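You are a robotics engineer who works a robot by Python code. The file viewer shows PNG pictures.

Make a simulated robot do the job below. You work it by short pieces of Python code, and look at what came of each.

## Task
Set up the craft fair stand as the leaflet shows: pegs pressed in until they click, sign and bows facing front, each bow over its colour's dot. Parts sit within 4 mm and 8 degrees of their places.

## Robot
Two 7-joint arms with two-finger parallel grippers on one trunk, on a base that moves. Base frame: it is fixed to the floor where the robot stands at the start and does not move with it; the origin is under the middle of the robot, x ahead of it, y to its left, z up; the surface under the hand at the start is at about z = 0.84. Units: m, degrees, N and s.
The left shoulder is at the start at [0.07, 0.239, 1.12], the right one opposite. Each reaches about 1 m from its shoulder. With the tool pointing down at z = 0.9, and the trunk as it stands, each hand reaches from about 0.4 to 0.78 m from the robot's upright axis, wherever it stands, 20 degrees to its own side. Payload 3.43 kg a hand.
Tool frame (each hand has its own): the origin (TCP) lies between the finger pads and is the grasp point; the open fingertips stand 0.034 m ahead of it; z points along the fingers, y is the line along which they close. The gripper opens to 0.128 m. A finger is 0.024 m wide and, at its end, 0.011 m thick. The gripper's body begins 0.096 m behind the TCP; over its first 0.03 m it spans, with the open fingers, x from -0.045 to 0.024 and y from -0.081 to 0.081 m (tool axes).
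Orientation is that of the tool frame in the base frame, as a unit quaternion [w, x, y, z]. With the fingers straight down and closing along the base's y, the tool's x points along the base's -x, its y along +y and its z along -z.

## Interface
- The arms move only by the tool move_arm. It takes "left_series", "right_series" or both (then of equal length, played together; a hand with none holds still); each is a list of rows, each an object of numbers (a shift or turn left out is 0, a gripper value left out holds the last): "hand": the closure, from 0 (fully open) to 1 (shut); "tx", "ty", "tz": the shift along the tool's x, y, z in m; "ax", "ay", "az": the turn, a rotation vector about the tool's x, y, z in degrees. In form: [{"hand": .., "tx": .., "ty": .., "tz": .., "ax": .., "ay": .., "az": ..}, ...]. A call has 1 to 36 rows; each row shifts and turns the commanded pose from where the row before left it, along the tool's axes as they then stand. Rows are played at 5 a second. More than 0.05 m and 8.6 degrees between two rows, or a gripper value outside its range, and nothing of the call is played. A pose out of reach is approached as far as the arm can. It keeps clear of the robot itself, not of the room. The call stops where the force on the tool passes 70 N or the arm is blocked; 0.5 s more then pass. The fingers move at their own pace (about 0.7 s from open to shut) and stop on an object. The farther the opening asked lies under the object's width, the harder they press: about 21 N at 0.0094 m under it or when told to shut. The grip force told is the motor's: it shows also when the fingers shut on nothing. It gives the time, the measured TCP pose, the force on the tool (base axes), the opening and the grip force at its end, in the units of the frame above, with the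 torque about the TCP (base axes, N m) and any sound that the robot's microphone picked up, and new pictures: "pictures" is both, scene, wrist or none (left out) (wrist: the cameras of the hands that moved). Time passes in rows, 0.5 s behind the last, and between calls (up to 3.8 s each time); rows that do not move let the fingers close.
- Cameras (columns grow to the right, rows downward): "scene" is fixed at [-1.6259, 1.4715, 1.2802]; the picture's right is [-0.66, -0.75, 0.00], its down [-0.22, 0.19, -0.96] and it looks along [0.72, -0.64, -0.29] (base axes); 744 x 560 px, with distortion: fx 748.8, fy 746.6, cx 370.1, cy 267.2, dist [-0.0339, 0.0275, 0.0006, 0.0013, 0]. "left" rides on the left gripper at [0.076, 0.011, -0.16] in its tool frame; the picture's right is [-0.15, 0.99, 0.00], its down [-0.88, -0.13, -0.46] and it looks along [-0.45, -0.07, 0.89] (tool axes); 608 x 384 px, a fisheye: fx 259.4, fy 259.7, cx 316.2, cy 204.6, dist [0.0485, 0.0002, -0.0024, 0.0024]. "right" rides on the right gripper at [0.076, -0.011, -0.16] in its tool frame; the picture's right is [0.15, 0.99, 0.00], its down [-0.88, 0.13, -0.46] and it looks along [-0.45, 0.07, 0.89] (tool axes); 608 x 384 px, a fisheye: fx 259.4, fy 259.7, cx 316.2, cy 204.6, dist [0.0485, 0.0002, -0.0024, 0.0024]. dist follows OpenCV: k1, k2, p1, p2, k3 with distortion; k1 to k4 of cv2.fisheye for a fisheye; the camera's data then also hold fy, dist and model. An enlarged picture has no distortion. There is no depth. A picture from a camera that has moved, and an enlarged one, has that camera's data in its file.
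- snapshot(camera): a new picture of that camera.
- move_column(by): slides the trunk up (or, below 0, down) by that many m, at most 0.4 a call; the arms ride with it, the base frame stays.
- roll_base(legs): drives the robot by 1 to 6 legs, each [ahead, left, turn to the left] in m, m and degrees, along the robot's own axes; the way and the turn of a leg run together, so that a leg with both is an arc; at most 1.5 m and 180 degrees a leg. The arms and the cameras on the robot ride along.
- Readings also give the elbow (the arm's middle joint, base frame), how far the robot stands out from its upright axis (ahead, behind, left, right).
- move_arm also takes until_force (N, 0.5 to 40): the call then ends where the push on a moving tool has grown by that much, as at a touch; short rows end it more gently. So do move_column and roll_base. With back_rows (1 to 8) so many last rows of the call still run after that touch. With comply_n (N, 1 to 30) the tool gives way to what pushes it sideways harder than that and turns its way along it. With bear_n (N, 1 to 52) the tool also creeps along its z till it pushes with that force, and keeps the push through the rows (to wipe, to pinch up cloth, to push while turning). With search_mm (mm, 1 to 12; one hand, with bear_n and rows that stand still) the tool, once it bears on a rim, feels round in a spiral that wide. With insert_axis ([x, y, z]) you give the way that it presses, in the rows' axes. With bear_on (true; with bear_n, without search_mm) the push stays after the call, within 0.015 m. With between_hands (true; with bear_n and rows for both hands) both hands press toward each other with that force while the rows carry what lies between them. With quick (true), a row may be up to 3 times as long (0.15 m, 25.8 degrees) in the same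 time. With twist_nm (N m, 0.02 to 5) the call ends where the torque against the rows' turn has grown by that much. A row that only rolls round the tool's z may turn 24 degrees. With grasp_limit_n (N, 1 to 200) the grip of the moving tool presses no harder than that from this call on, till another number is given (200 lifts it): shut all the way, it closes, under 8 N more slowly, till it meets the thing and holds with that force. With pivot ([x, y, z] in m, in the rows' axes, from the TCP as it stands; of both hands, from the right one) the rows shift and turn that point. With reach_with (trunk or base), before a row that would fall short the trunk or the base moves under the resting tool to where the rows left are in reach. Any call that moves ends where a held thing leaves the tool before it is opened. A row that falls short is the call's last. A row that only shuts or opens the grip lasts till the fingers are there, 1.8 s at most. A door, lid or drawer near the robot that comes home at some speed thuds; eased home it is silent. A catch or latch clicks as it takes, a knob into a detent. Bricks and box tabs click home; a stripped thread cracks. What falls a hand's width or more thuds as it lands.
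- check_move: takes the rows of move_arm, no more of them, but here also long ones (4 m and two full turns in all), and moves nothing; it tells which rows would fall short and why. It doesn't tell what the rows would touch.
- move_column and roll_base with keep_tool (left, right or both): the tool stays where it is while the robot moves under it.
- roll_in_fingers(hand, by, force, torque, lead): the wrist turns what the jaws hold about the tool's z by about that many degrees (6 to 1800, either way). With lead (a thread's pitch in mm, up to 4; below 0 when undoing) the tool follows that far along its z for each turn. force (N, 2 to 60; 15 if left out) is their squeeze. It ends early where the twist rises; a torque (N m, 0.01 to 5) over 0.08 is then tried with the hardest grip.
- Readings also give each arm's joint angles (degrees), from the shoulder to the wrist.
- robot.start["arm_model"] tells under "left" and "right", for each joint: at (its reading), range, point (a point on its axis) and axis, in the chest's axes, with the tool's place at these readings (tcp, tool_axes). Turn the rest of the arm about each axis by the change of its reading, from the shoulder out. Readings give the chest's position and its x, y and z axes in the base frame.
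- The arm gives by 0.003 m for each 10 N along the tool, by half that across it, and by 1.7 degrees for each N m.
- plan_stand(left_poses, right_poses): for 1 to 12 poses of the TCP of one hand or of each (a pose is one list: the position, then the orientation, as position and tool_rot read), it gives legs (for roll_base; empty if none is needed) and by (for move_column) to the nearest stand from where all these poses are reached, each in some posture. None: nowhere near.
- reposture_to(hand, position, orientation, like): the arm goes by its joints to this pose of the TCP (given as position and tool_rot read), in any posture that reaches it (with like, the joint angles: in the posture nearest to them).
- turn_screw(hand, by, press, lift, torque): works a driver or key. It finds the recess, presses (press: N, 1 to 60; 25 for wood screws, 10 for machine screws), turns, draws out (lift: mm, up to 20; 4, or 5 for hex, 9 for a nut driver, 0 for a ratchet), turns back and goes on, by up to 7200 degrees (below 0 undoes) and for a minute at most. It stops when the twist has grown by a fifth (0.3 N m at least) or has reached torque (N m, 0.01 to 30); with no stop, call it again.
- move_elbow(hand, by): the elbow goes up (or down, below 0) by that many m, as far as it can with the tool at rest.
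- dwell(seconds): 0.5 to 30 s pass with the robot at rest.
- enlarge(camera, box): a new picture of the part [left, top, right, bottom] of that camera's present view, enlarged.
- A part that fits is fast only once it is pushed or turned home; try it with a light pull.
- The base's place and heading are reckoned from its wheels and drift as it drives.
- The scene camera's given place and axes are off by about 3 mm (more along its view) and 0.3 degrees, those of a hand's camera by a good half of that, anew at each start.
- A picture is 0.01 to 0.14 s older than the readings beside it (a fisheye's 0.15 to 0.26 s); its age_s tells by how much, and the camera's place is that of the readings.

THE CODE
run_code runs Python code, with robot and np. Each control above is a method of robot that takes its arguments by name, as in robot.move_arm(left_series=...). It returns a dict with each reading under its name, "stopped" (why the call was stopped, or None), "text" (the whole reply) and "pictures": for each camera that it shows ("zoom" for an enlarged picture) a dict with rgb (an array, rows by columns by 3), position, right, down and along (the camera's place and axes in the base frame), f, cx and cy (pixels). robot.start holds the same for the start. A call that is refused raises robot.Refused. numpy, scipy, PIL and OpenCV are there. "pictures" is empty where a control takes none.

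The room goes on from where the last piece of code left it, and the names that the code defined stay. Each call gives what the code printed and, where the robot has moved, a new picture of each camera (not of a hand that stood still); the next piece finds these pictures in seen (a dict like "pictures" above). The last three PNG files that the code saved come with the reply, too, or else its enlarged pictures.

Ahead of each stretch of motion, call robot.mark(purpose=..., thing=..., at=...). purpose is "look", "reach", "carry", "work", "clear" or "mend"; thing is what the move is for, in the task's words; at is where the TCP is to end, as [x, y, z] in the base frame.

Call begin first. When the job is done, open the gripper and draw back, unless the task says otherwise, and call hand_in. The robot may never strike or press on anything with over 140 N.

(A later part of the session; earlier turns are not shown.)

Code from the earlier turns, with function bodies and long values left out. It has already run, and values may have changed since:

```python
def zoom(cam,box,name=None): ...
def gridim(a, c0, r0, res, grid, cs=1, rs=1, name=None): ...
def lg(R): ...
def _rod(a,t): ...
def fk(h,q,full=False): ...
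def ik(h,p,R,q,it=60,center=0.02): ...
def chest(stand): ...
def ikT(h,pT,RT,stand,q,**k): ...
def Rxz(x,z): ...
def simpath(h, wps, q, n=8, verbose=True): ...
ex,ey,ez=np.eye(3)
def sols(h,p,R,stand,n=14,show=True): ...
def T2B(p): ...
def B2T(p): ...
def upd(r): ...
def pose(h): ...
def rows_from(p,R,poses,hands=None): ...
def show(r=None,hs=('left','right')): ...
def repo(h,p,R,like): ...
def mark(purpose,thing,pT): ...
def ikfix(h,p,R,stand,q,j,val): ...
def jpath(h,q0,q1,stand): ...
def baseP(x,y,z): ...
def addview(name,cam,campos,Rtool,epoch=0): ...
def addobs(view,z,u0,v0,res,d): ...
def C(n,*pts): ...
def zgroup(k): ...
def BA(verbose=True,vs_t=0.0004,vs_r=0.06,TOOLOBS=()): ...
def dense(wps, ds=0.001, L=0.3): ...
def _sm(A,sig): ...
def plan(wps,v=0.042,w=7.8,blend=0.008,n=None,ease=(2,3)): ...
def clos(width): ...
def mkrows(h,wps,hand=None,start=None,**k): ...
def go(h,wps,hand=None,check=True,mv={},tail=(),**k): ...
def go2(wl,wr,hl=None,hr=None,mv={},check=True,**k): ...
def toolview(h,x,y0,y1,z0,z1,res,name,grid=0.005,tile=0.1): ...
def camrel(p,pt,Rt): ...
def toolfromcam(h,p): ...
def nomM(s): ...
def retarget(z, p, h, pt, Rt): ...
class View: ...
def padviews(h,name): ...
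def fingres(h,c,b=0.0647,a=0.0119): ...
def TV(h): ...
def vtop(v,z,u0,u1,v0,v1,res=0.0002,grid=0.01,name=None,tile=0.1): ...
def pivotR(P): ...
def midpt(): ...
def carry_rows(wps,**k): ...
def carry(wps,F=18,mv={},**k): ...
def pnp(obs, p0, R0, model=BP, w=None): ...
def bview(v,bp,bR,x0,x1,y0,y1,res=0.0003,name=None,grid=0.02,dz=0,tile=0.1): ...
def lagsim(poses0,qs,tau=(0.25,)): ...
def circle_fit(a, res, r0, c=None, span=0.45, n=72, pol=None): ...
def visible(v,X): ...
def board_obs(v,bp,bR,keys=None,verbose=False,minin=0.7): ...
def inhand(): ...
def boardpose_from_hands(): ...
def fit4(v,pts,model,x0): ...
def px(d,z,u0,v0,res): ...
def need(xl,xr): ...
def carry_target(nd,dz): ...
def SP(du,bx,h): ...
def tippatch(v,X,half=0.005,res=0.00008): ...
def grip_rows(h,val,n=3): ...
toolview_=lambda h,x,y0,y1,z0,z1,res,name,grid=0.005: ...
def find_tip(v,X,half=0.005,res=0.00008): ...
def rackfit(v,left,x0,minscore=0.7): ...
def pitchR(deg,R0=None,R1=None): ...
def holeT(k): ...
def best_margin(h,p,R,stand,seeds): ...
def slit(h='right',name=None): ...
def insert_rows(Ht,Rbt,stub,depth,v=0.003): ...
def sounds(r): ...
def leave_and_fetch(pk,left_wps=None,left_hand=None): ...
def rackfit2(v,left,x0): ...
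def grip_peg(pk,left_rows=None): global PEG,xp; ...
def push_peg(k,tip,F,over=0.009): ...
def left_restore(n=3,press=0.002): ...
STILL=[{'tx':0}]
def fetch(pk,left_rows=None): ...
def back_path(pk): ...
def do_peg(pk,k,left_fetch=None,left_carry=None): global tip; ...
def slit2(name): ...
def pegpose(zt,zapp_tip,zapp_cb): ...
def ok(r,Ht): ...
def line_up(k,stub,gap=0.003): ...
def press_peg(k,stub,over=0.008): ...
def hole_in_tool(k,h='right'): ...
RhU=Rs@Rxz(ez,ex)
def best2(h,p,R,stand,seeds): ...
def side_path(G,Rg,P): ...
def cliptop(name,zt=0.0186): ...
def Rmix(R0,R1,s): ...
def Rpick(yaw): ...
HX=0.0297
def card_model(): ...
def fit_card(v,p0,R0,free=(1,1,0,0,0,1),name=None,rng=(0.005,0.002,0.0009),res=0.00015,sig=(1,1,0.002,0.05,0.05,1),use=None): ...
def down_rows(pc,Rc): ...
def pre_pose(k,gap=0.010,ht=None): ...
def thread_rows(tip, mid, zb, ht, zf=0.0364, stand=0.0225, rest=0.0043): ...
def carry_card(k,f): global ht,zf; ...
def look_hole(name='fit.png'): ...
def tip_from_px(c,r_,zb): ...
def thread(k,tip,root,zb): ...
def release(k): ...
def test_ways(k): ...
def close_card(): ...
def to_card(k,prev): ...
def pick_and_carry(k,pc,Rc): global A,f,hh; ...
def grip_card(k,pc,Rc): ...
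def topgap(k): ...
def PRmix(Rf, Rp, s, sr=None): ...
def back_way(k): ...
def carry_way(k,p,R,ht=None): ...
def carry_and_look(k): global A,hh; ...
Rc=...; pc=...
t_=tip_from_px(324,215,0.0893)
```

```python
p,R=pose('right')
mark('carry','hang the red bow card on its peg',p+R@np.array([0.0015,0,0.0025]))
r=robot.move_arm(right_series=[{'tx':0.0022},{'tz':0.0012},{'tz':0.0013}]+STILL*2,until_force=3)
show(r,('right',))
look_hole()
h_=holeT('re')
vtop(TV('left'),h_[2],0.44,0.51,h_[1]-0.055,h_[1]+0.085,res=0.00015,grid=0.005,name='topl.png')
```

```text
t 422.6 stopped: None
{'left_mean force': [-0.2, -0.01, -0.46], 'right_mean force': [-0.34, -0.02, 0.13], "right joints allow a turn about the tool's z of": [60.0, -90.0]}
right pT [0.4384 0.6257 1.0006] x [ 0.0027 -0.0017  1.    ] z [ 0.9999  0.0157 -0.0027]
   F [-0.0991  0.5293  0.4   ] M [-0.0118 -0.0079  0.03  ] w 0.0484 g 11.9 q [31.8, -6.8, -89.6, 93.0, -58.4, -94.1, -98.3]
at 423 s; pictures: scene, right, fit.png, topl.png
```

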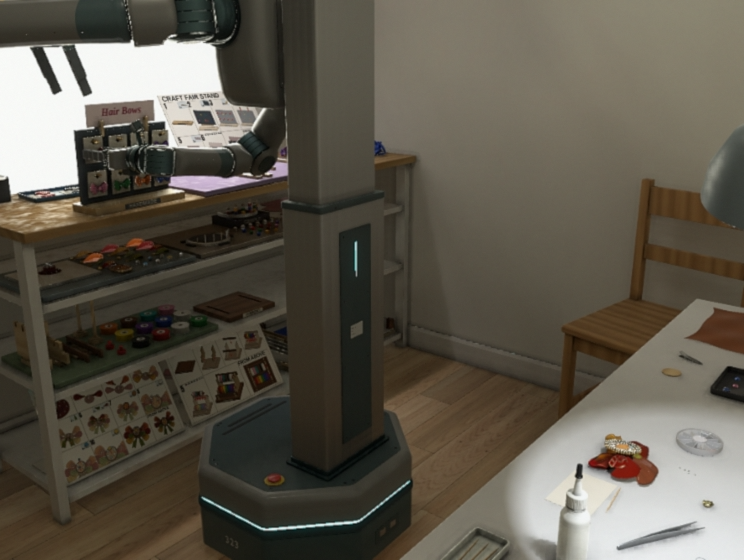

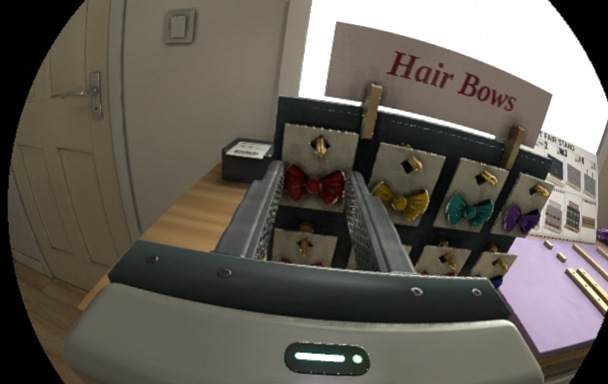

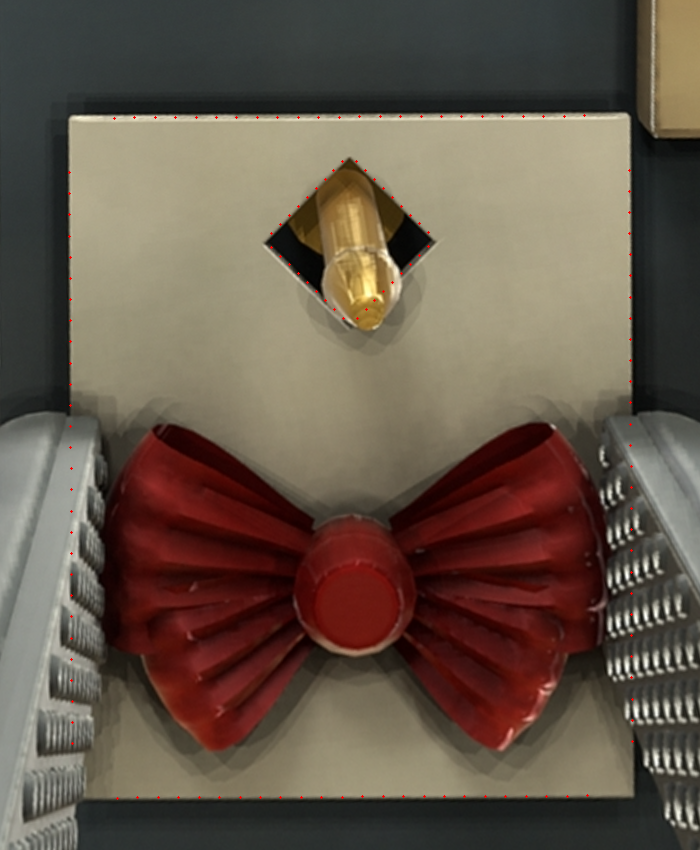

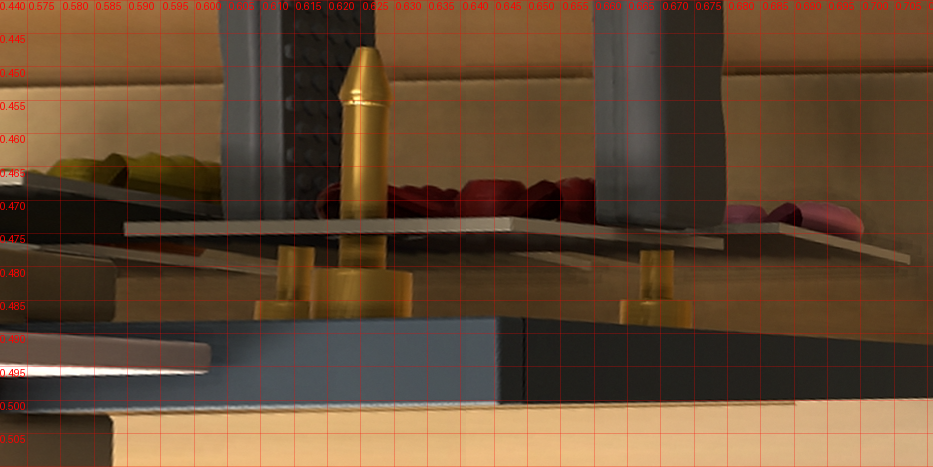

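```python
r=robot.dwell(seconds=1.0); show(r,('right',)); print(r['text'][-400:])
vl=TV('left')
vtop(vl,1.033,0.43,0.52,0.36,0.70,res=0.0003,grid=0.01,name='topl.png')
zoom('scene',[60,95,200,222],'z2.png')
zoom('scene',[70,185,130,222],'z.png')
```

```text
t 423.6 stopped: None
{'left_mean force': [-0.18, 0.03, 0.09], 'right_mean force': [-0.4, -0.23, 0.15]}
right pT [0.4384 0.6257 1.0007] x [ 0.0028 -0.0003  1.    ] z [ 0.9999  0.0171 -0.0028]
   F [-0.7848  0.1554  0.3   ] M [ 0.0098 -0.0019  0.01  ] w 0.0484 g 11.9 q [31.8, -6.8, -89.6, 93.0, -58.5, -94.1, -98.3]
h: 0.0484
right_finger_force: 11.9
right_joint angles: [31.8, -6.8, -89.6, 93.0, -58.5, -94.1, -98.3]
right_elbow: [0.1525, 0.3192, 0.985]
trunk travel left (down, up): [-0.82, 0.12]
robot x, y, heading: [-0.1651, 0.4142, 11.2]
stands out: [0.639, 0.299, 0.653, 0.303]
chest position: [-0.1609, 0.418, 1.3372]
chest axes: [[0.9802, 0.1979, -0.0034], [-0.1979, 0.9802, -0.0021], [0.0029, 0.0027, 1.0]]
at 424 s; pictures: scene, topl.png, z2.png, z.png
```

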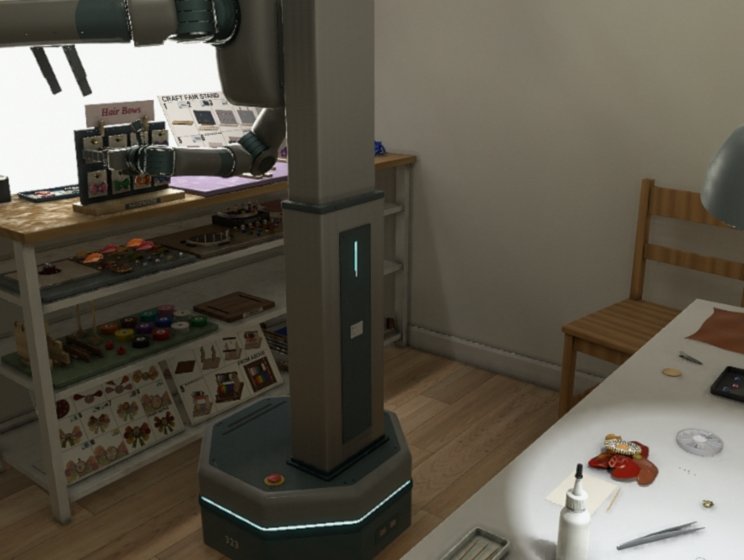

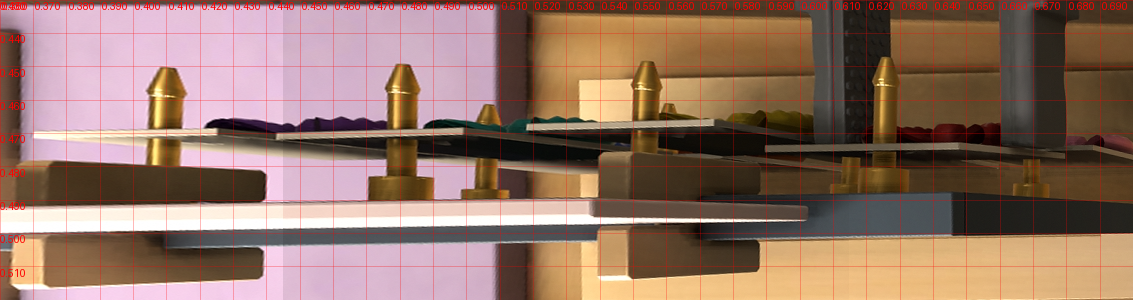

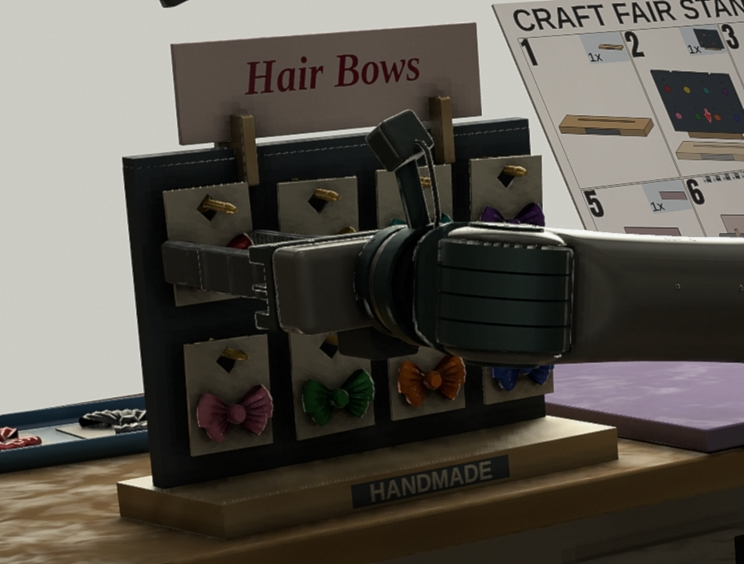

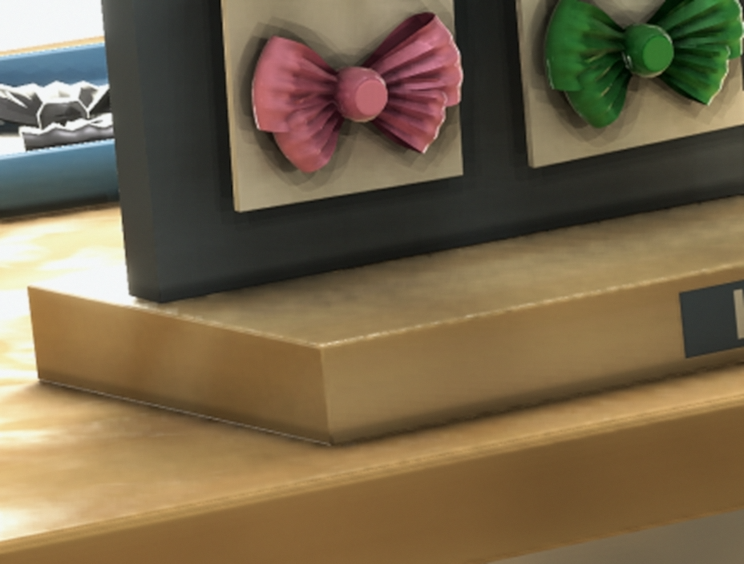

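```python
p,R=pose('right')
mark('mend','ease the board back upright',p+R@np.array([0.0015,0,0.010]))
r=robot.move_arm(right_series=[{'tx':0.0015,'tz':0.001},{'tz':0.0015},{'tz':0.0015}]+[{'tz':0.0008}]*5+STILL*3,until_force=2.5)
show(r,('right',))
look_hole()
h_=holeT('re')
vtop(TV('left'),h_[2],0.44,0.51,h_[1]-0.055,h_[1]+0.085,res=0.00015,grid=0.005,name='topl.png')
zoom('scene',[65,100,115,160],'z2.png')
```

```text
t 426.0 stopped: None
{'left_mean force': [-0.25, 0.17, 0.37], 'right_mean force': [0.31, 0.31, -0.25], "right joints allow a turn about the tool's z of": [60.0, -100.0]}
right pT [0.4477 0.6255 1.0045] x [ 0.0027 -0.0017  1.    ] z [ 0.9999  0.0157 -0.0027]
   F [ 0.0194  0.0981 -0.4   ] M [ 0.0118  0.0079 -0.03  ] w 0.0484 g 12.0 q [32.4, -6.7, -89.0, 92.5, -57.9, -93.3, -98.2]
at 426 s; pictures: scene, right, fit.png, topl.png, z2.png
```

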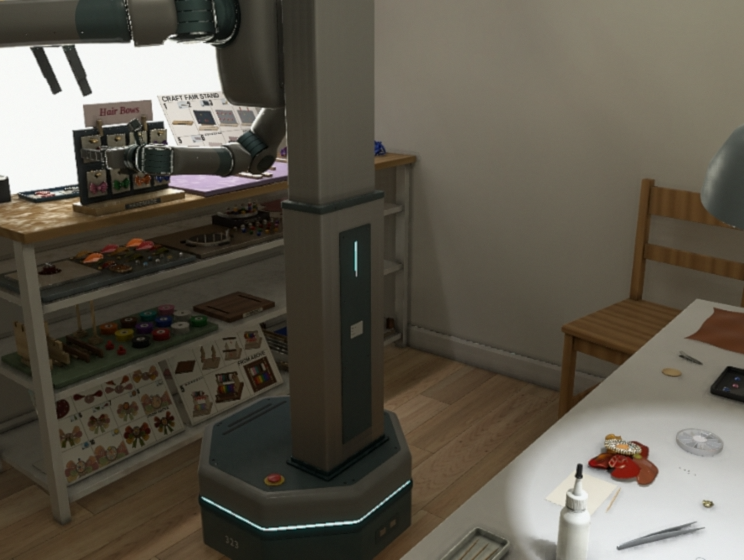

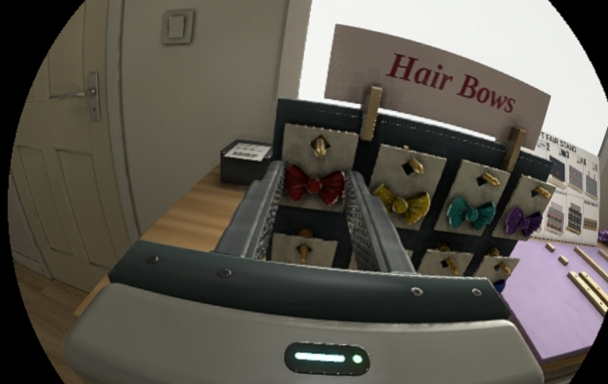

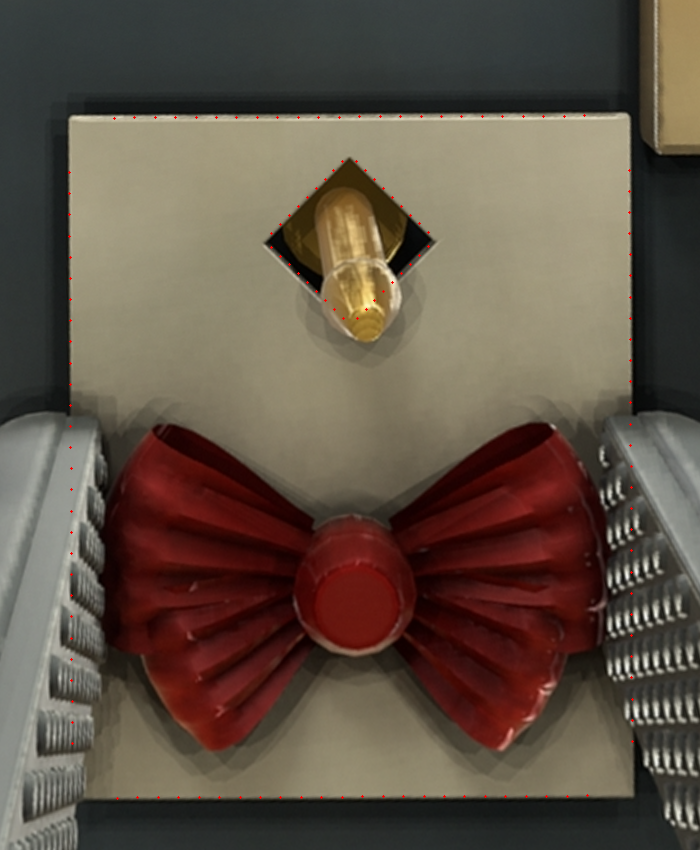

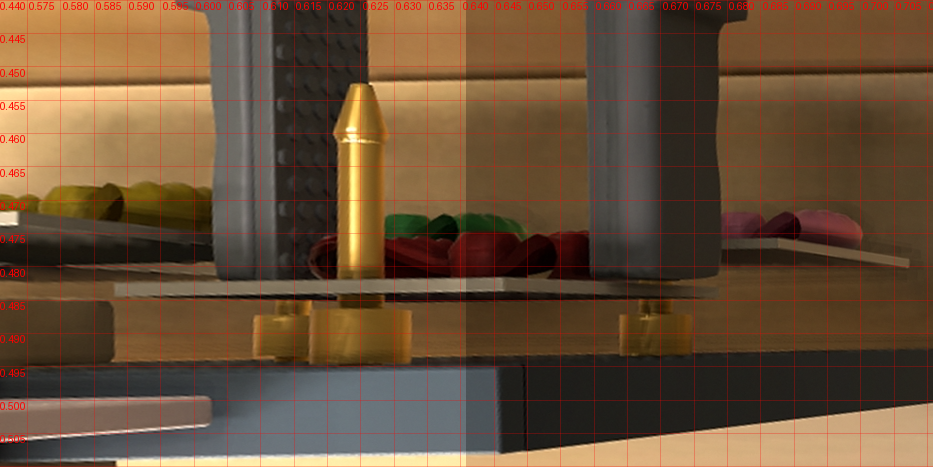

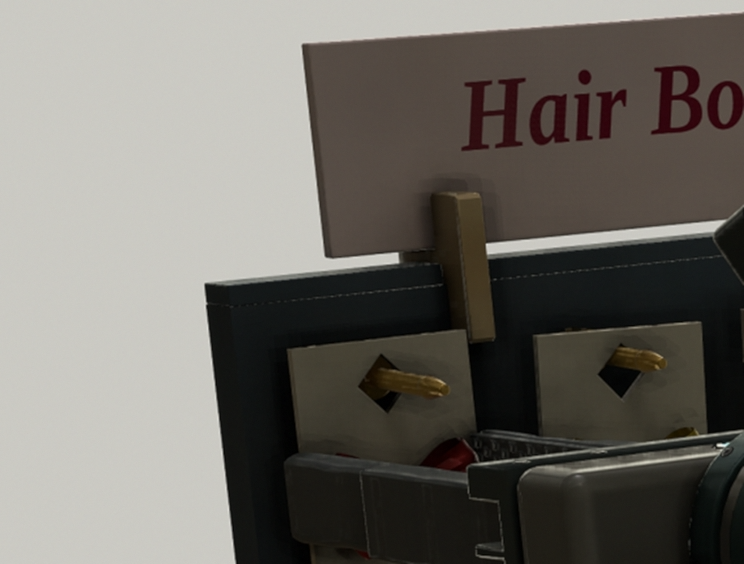

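```python
p,R=pose('right')
mark('carry','hang the red bow card on its peg',p+R@np.array([-0.0018,0,-0.0099]))
r=robot.move_arm(right_series=[{'tz':-0.002},{'tz':-0.003},{'tz':-0.003,'tx':-0.0005},{'tz':-0.0019,'tx':-0.001}]+STILL*3,until_force=2.5)
show(r,('right',))
look_hole()
vtop(TV('left'),h_[2],0.44,0.51,h_[1]-0.055,h_[1]+0.085,res=0.00015,grid=0.005,name='topl.png')
zoom('scene',[75,125,115,155],'z2.png')
```

```text
t 427.6 stopped: None
{'left_mean force': [0.13, 0.14, -0.02], 'right_mean force': [-0.04, -0.01, -0.06], "right joints allow a turn about the tool's z of": [60.0, -90.0]}
right pT [0.4367 0.6255 1.0014] x [ 0.0027 -0.0017  1.    ] z [ 0.9998  0.0185 -0.0027]
   F [ 0.3147 -0.4701 -0.5   ] M [ 0.0177 -0.0137 -0.01  ] w 0.0484 g 11.9 q [31.6, -6.8, -89.6, 93.1, -58.7, -94.1, -98.4]
at 428 s; pictures: scene, right, fit.png, topl.png, z2.png
```

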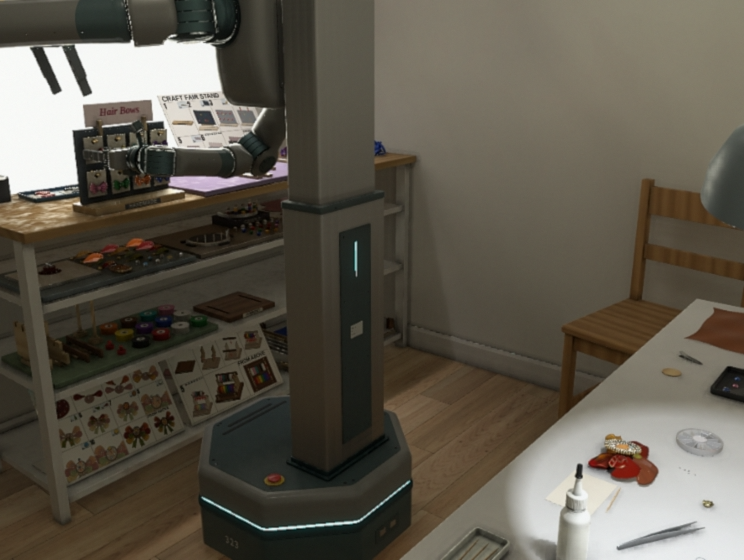

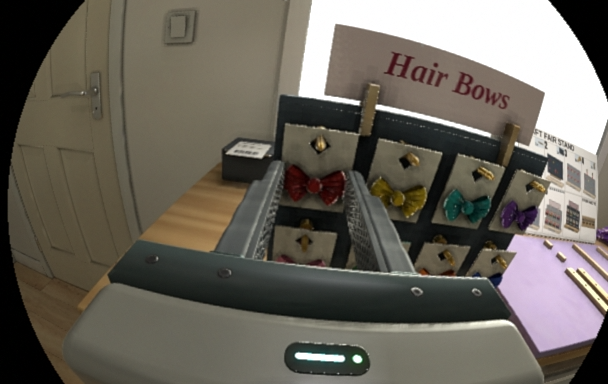

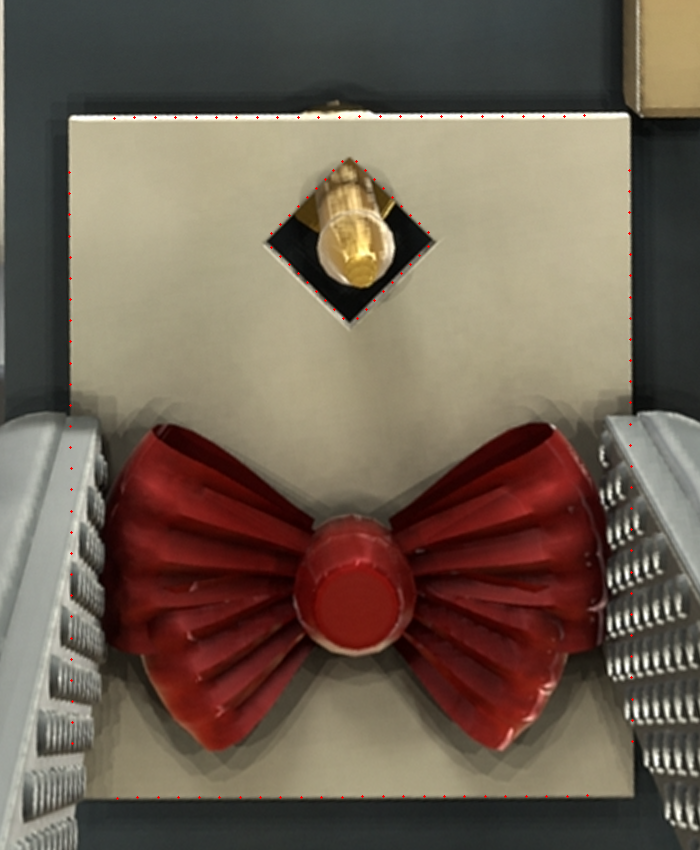

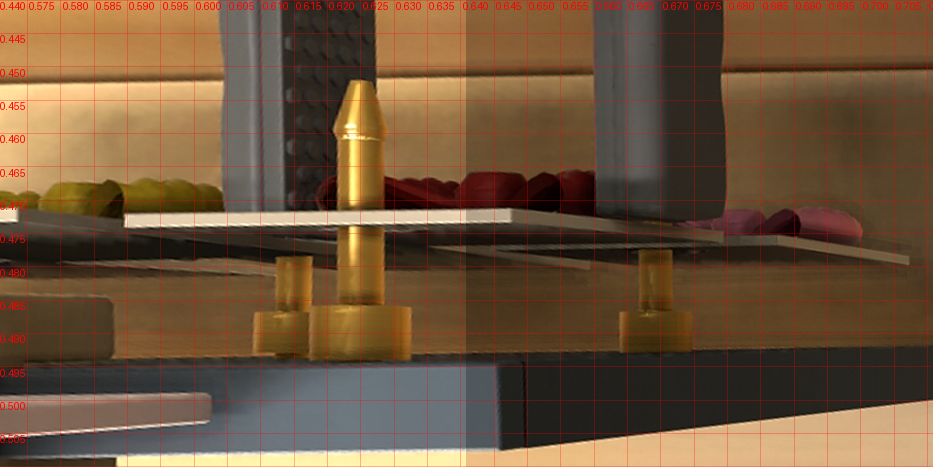

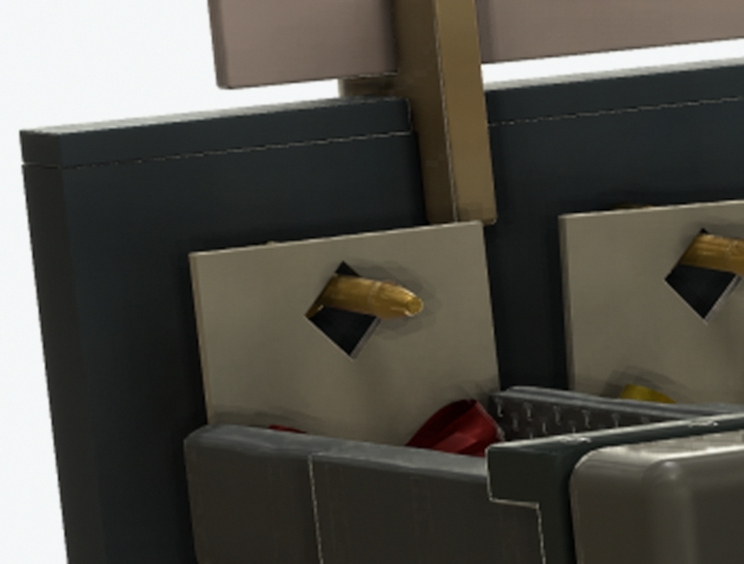

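```python
p,R=pose('right')
best=None
for E in [np.array([0.33,0.56,1.02]),np.array([0.345,0.55,1.01]),np.array([0.36,0.53,1.01]),np.array([0.375,0.52,1.01])]:
    W=[(p-R[:,2]*0.045,R),(E,R)]
    rows=mkrows('right',W,v=0.025,ease=(3,3))
    t=robot.check_move(right_series=rows)['text']; print(E,len(rows),t[:120])
    if t.startswith('every row'): best=(E,rows); break
E,rows=best
for i,rw in enumerate(rows):
    if i>=5: rw['hand']=0.0
mark('clear','red bow card',E)
upd(robot.move_arm(right_series=[{'hand':clos(0.0595)}]+STILL))
r=robot.move_arm(right_series=rows+STILL*3)
show(r,('right',)); print(sounds(r))
vtop(TV('left'),1.033,0.43,0.52,0.36,0.70,res=0.0003,grid=0.01,name='topl.png')
zoom('scene',[60,95,200,222],'z2.png')
```

```text
[0.33 0.56 1.02] 9 every row is in reach
t 430.9 stopped: None
{'left_mean force': [0.0, 0.01, 0.28], 'right_mean force': [-0.04, -0.53, 0.28], "right joints allow a turn about the tool's z of": [280.0, -70.0]}
right pT [0.33   0.5602 1.0215] x [-0.001   0.0043  1.    ] z [0.9998 0.0183 0.001 ]
   F [ 0.2749 -0.1564  0.4   ] M [-0.0255  0.0254 -0.01  ] w 0.1281 g 0.0 q [19.9, 0.4, -91.8, 112.2, -72.0, -97.9, -110.2]
[]
at 431 s; pictures: scene, right, topl.png, z2.png
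```

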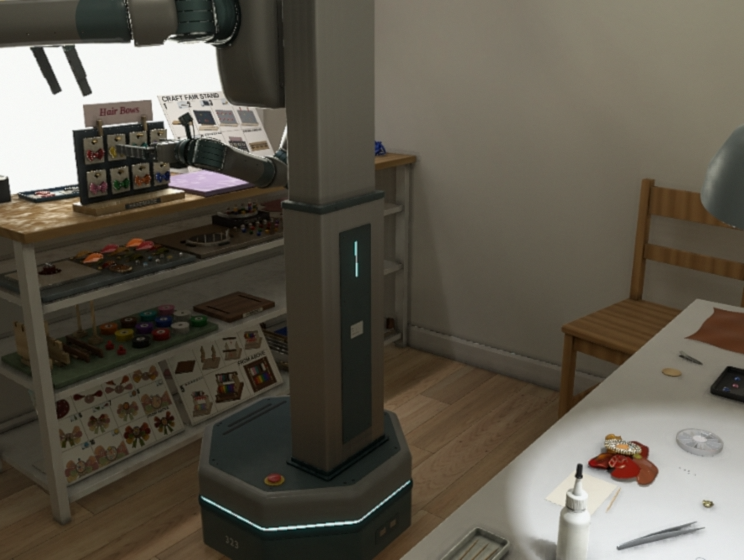

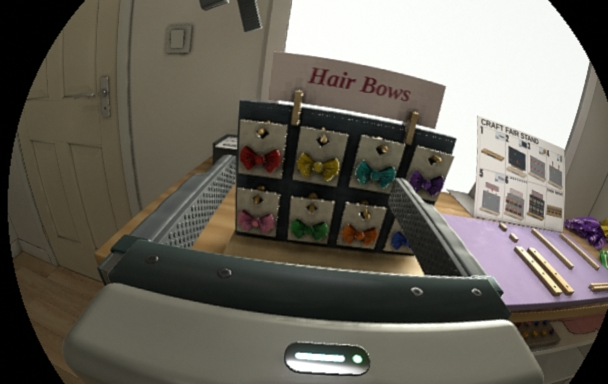

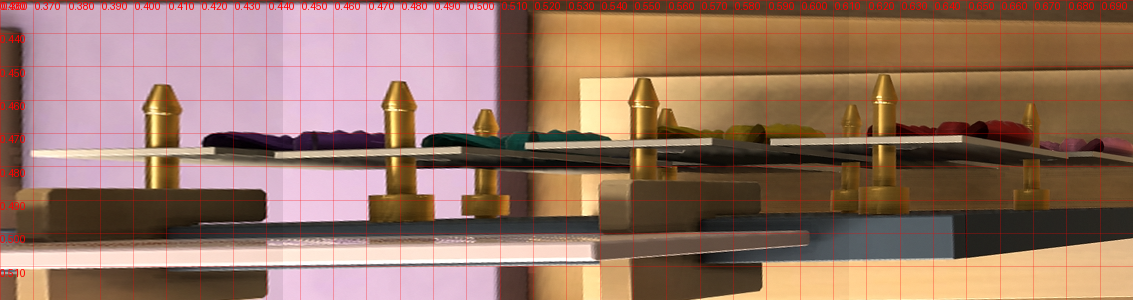

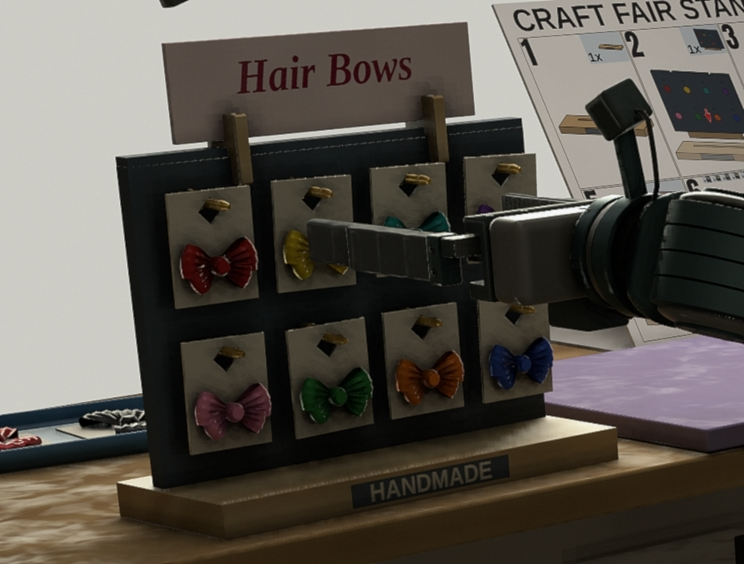

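```python
vr=TV('right')
yaw=np.radians(0.97); eb=np.array([-np.sin(yaw),np.cos(yaw),0]); nb=np.array([np.cos(yaw),np.sin(yaw),0])
c0=np.array([0.4962,0.518,0.861])
def front(du,z0,z1,name,res=0.0003):
    o=c0+nb*du+eb*0.165+ez*z1
    a=vr.rect(o,-eb,-ez,0.33,z1-z0,res,0.11)
    gridim(a,0.165,z1,res,0.01,-1,-1,name)
front(-0.0225,0.01,0.19,'a.png')
front(0.002,0.16,0.275,'b.png')
vtop(TV('left'),0.943,0.44,0.51,0.37,0.69,res=0.00025,grid=0.01,name='topl.png')
for k in ['re','ye','te','pu','pi','gr','or']:
    h_=holeT(k)
    p0=h_-nb*0.0225-ez*(0.0048+HX)
    try:
        p_,R_,n_,e_=fit_card(vr,p0,RhU,free=(1,1,0,0,0,1),rng=(0.004,0.002,0.0009))
        print(k,'offset mm (v,z)',((p_-p0)[1:]*1000).round(1),'roll',np.degrees(lg(RhU.T@R_)[2]).round(1),n_)
    except Exception as e: print(k,e)
```

```text
re offset mm (v,z) [0.9 1.1] roll 0.0 127
ye offset mm (v,z) [1.7 1.2] roll 1.6 130
te offset mm (v,z) [2.  2.4] roll 1.8 121
pu offset mm (v,z) [2.8 2.3] roll 2.0 58
pi offset mm (v,z) [1.6 2.6] roll 0.7 105
gr offset mm (v,z) [0.3 0.8] roll -1.3 94
or offset mm (v,z) [1.5 2.4] roll -0.0 110
at 431 s; pictures: a.png, b.png, topl.png
```

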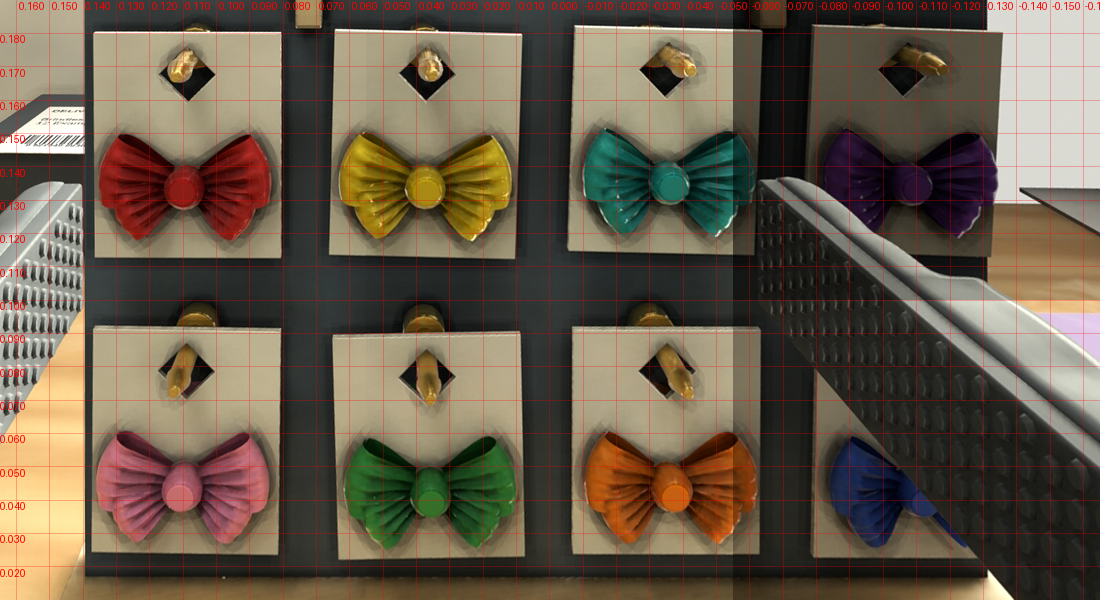

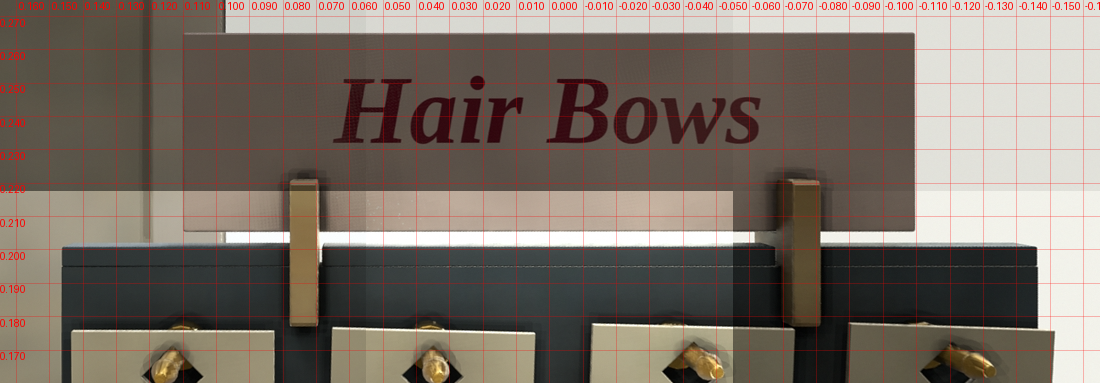

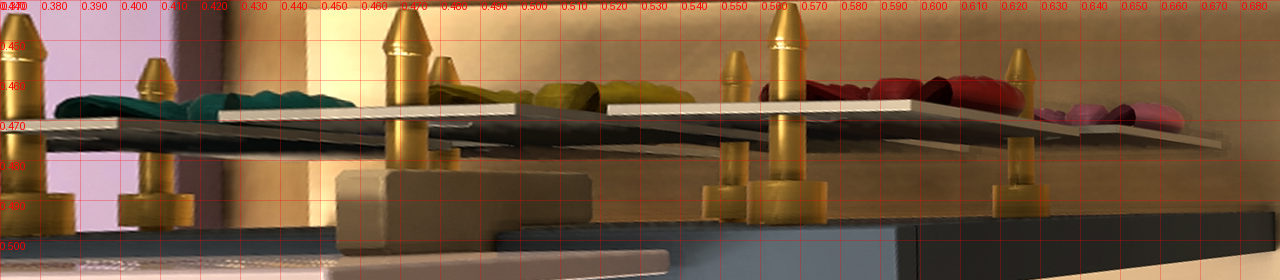

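```python
p,R=pose('left')
E=np.array([0.40,0.75,1.22])
rows=mkrows('left',[(p+np.array([-0.01,0.03,0.02]),R),(E,R)],v=0.025,ease=(3,3))
t=robot.check_move(left_series=rows)['text']; print(len(rows),t)
assert t.startswith('every row')
mark('clear','craft fair stand',E)
r=robot.move_arm(left_series=rows+STILL*3); show(r); print(sounds(r))
r=robot.dwell(seconds=3.0); upd(r); print(sounds(r))
vl=TV('left')
vtop(vl,0.947,0.44,0.52,0.37,0.69,res=0.00025,grid=0.01,name='topl.png')
vtop(vl,1.037,0.44,0.52,0.37,0.69,res=0.00025,grid=0.01,name='a.png')
zoom('scene',[70,95,180,220],'z2.png')
```

```text
8 every row is in reach
t 433.2 stopped: None
{'left_mean force': [-0.41, -0.18, 0.23], 'right_mean force': [0.05, -0.05, 0.18], "left joints allow a turn about the tool's z of": [140.0, -210.0]}
left pT [0.4003 0.7501 1.2198] x [ 0.0011  0.9401 -0.3408] z [ 0.0072 -0.3408 -0.9401]
   F [ 0.   0.  -0.3] M [ 0.004  -0.0314  0.01  ] w 0.1281 g 0.1 q [83.6, 67.3, -63.8, 120.0, 109.6, -92.4, -34.8]
right pT [0.3302 0.5601 1.0214] x [-0.0012  0.0029  1.    ] z [0.9999 0.0169 0.0011]
   F [-0.0398  0.3137  0.2   ] M [ 0.0177 -0.0137  0.    ] w 0.1281 g 0.1 q [19.9, 0.5, -91.7, 112.2, -71.9, -97.8, -110.1]
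[]
[]
at 436 s; pictures: scene, left, topl.png, a.png, z2.png
```

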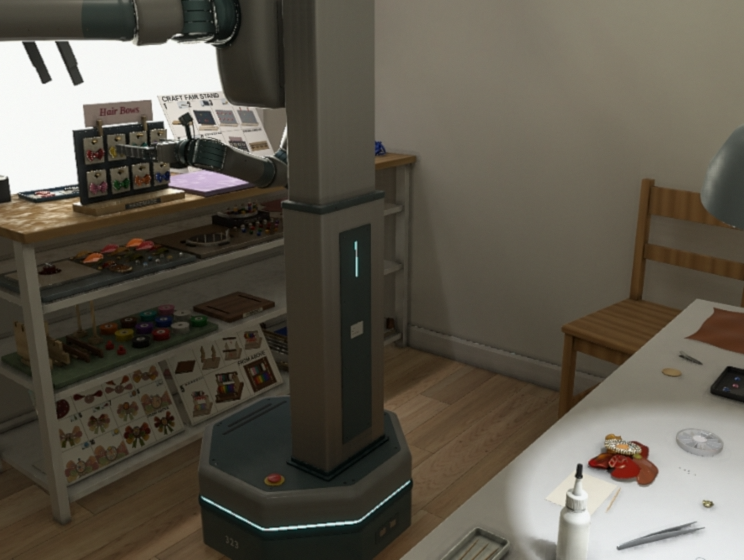

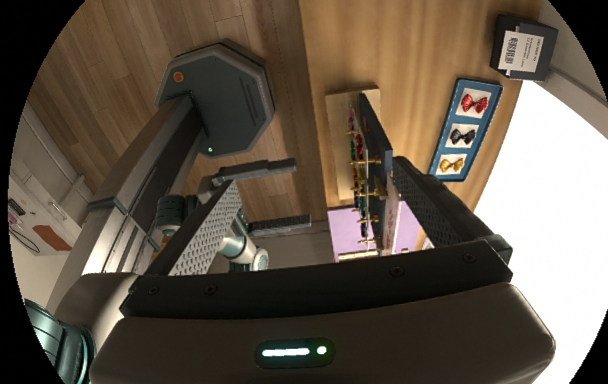

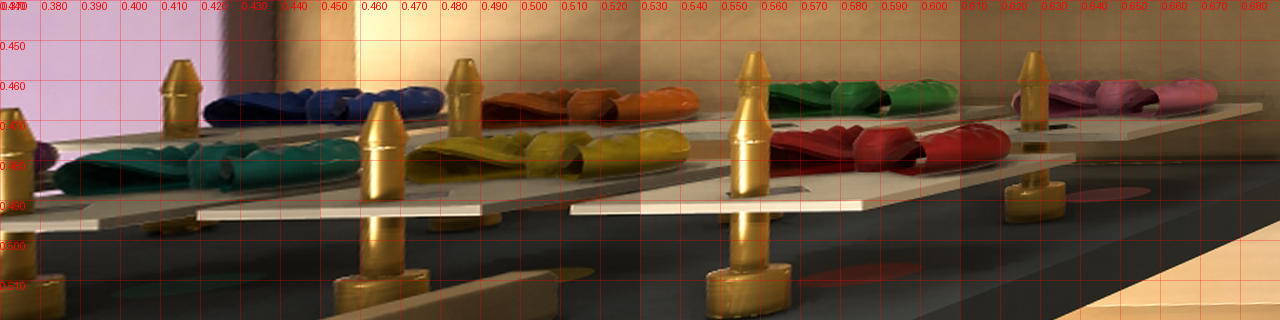

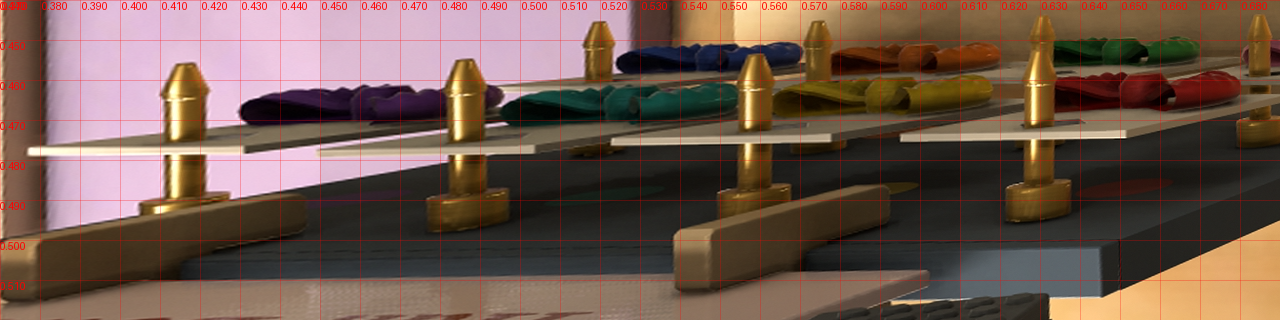

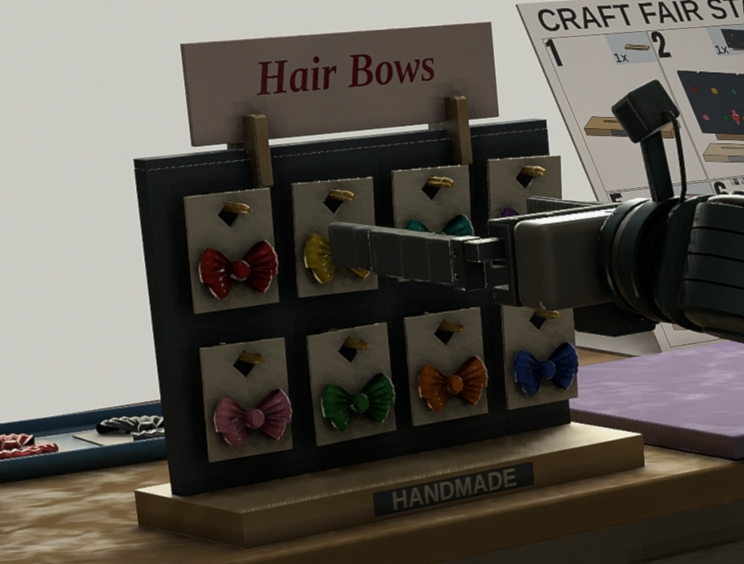

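Request:
hand_in()

```text
Handed in.
```

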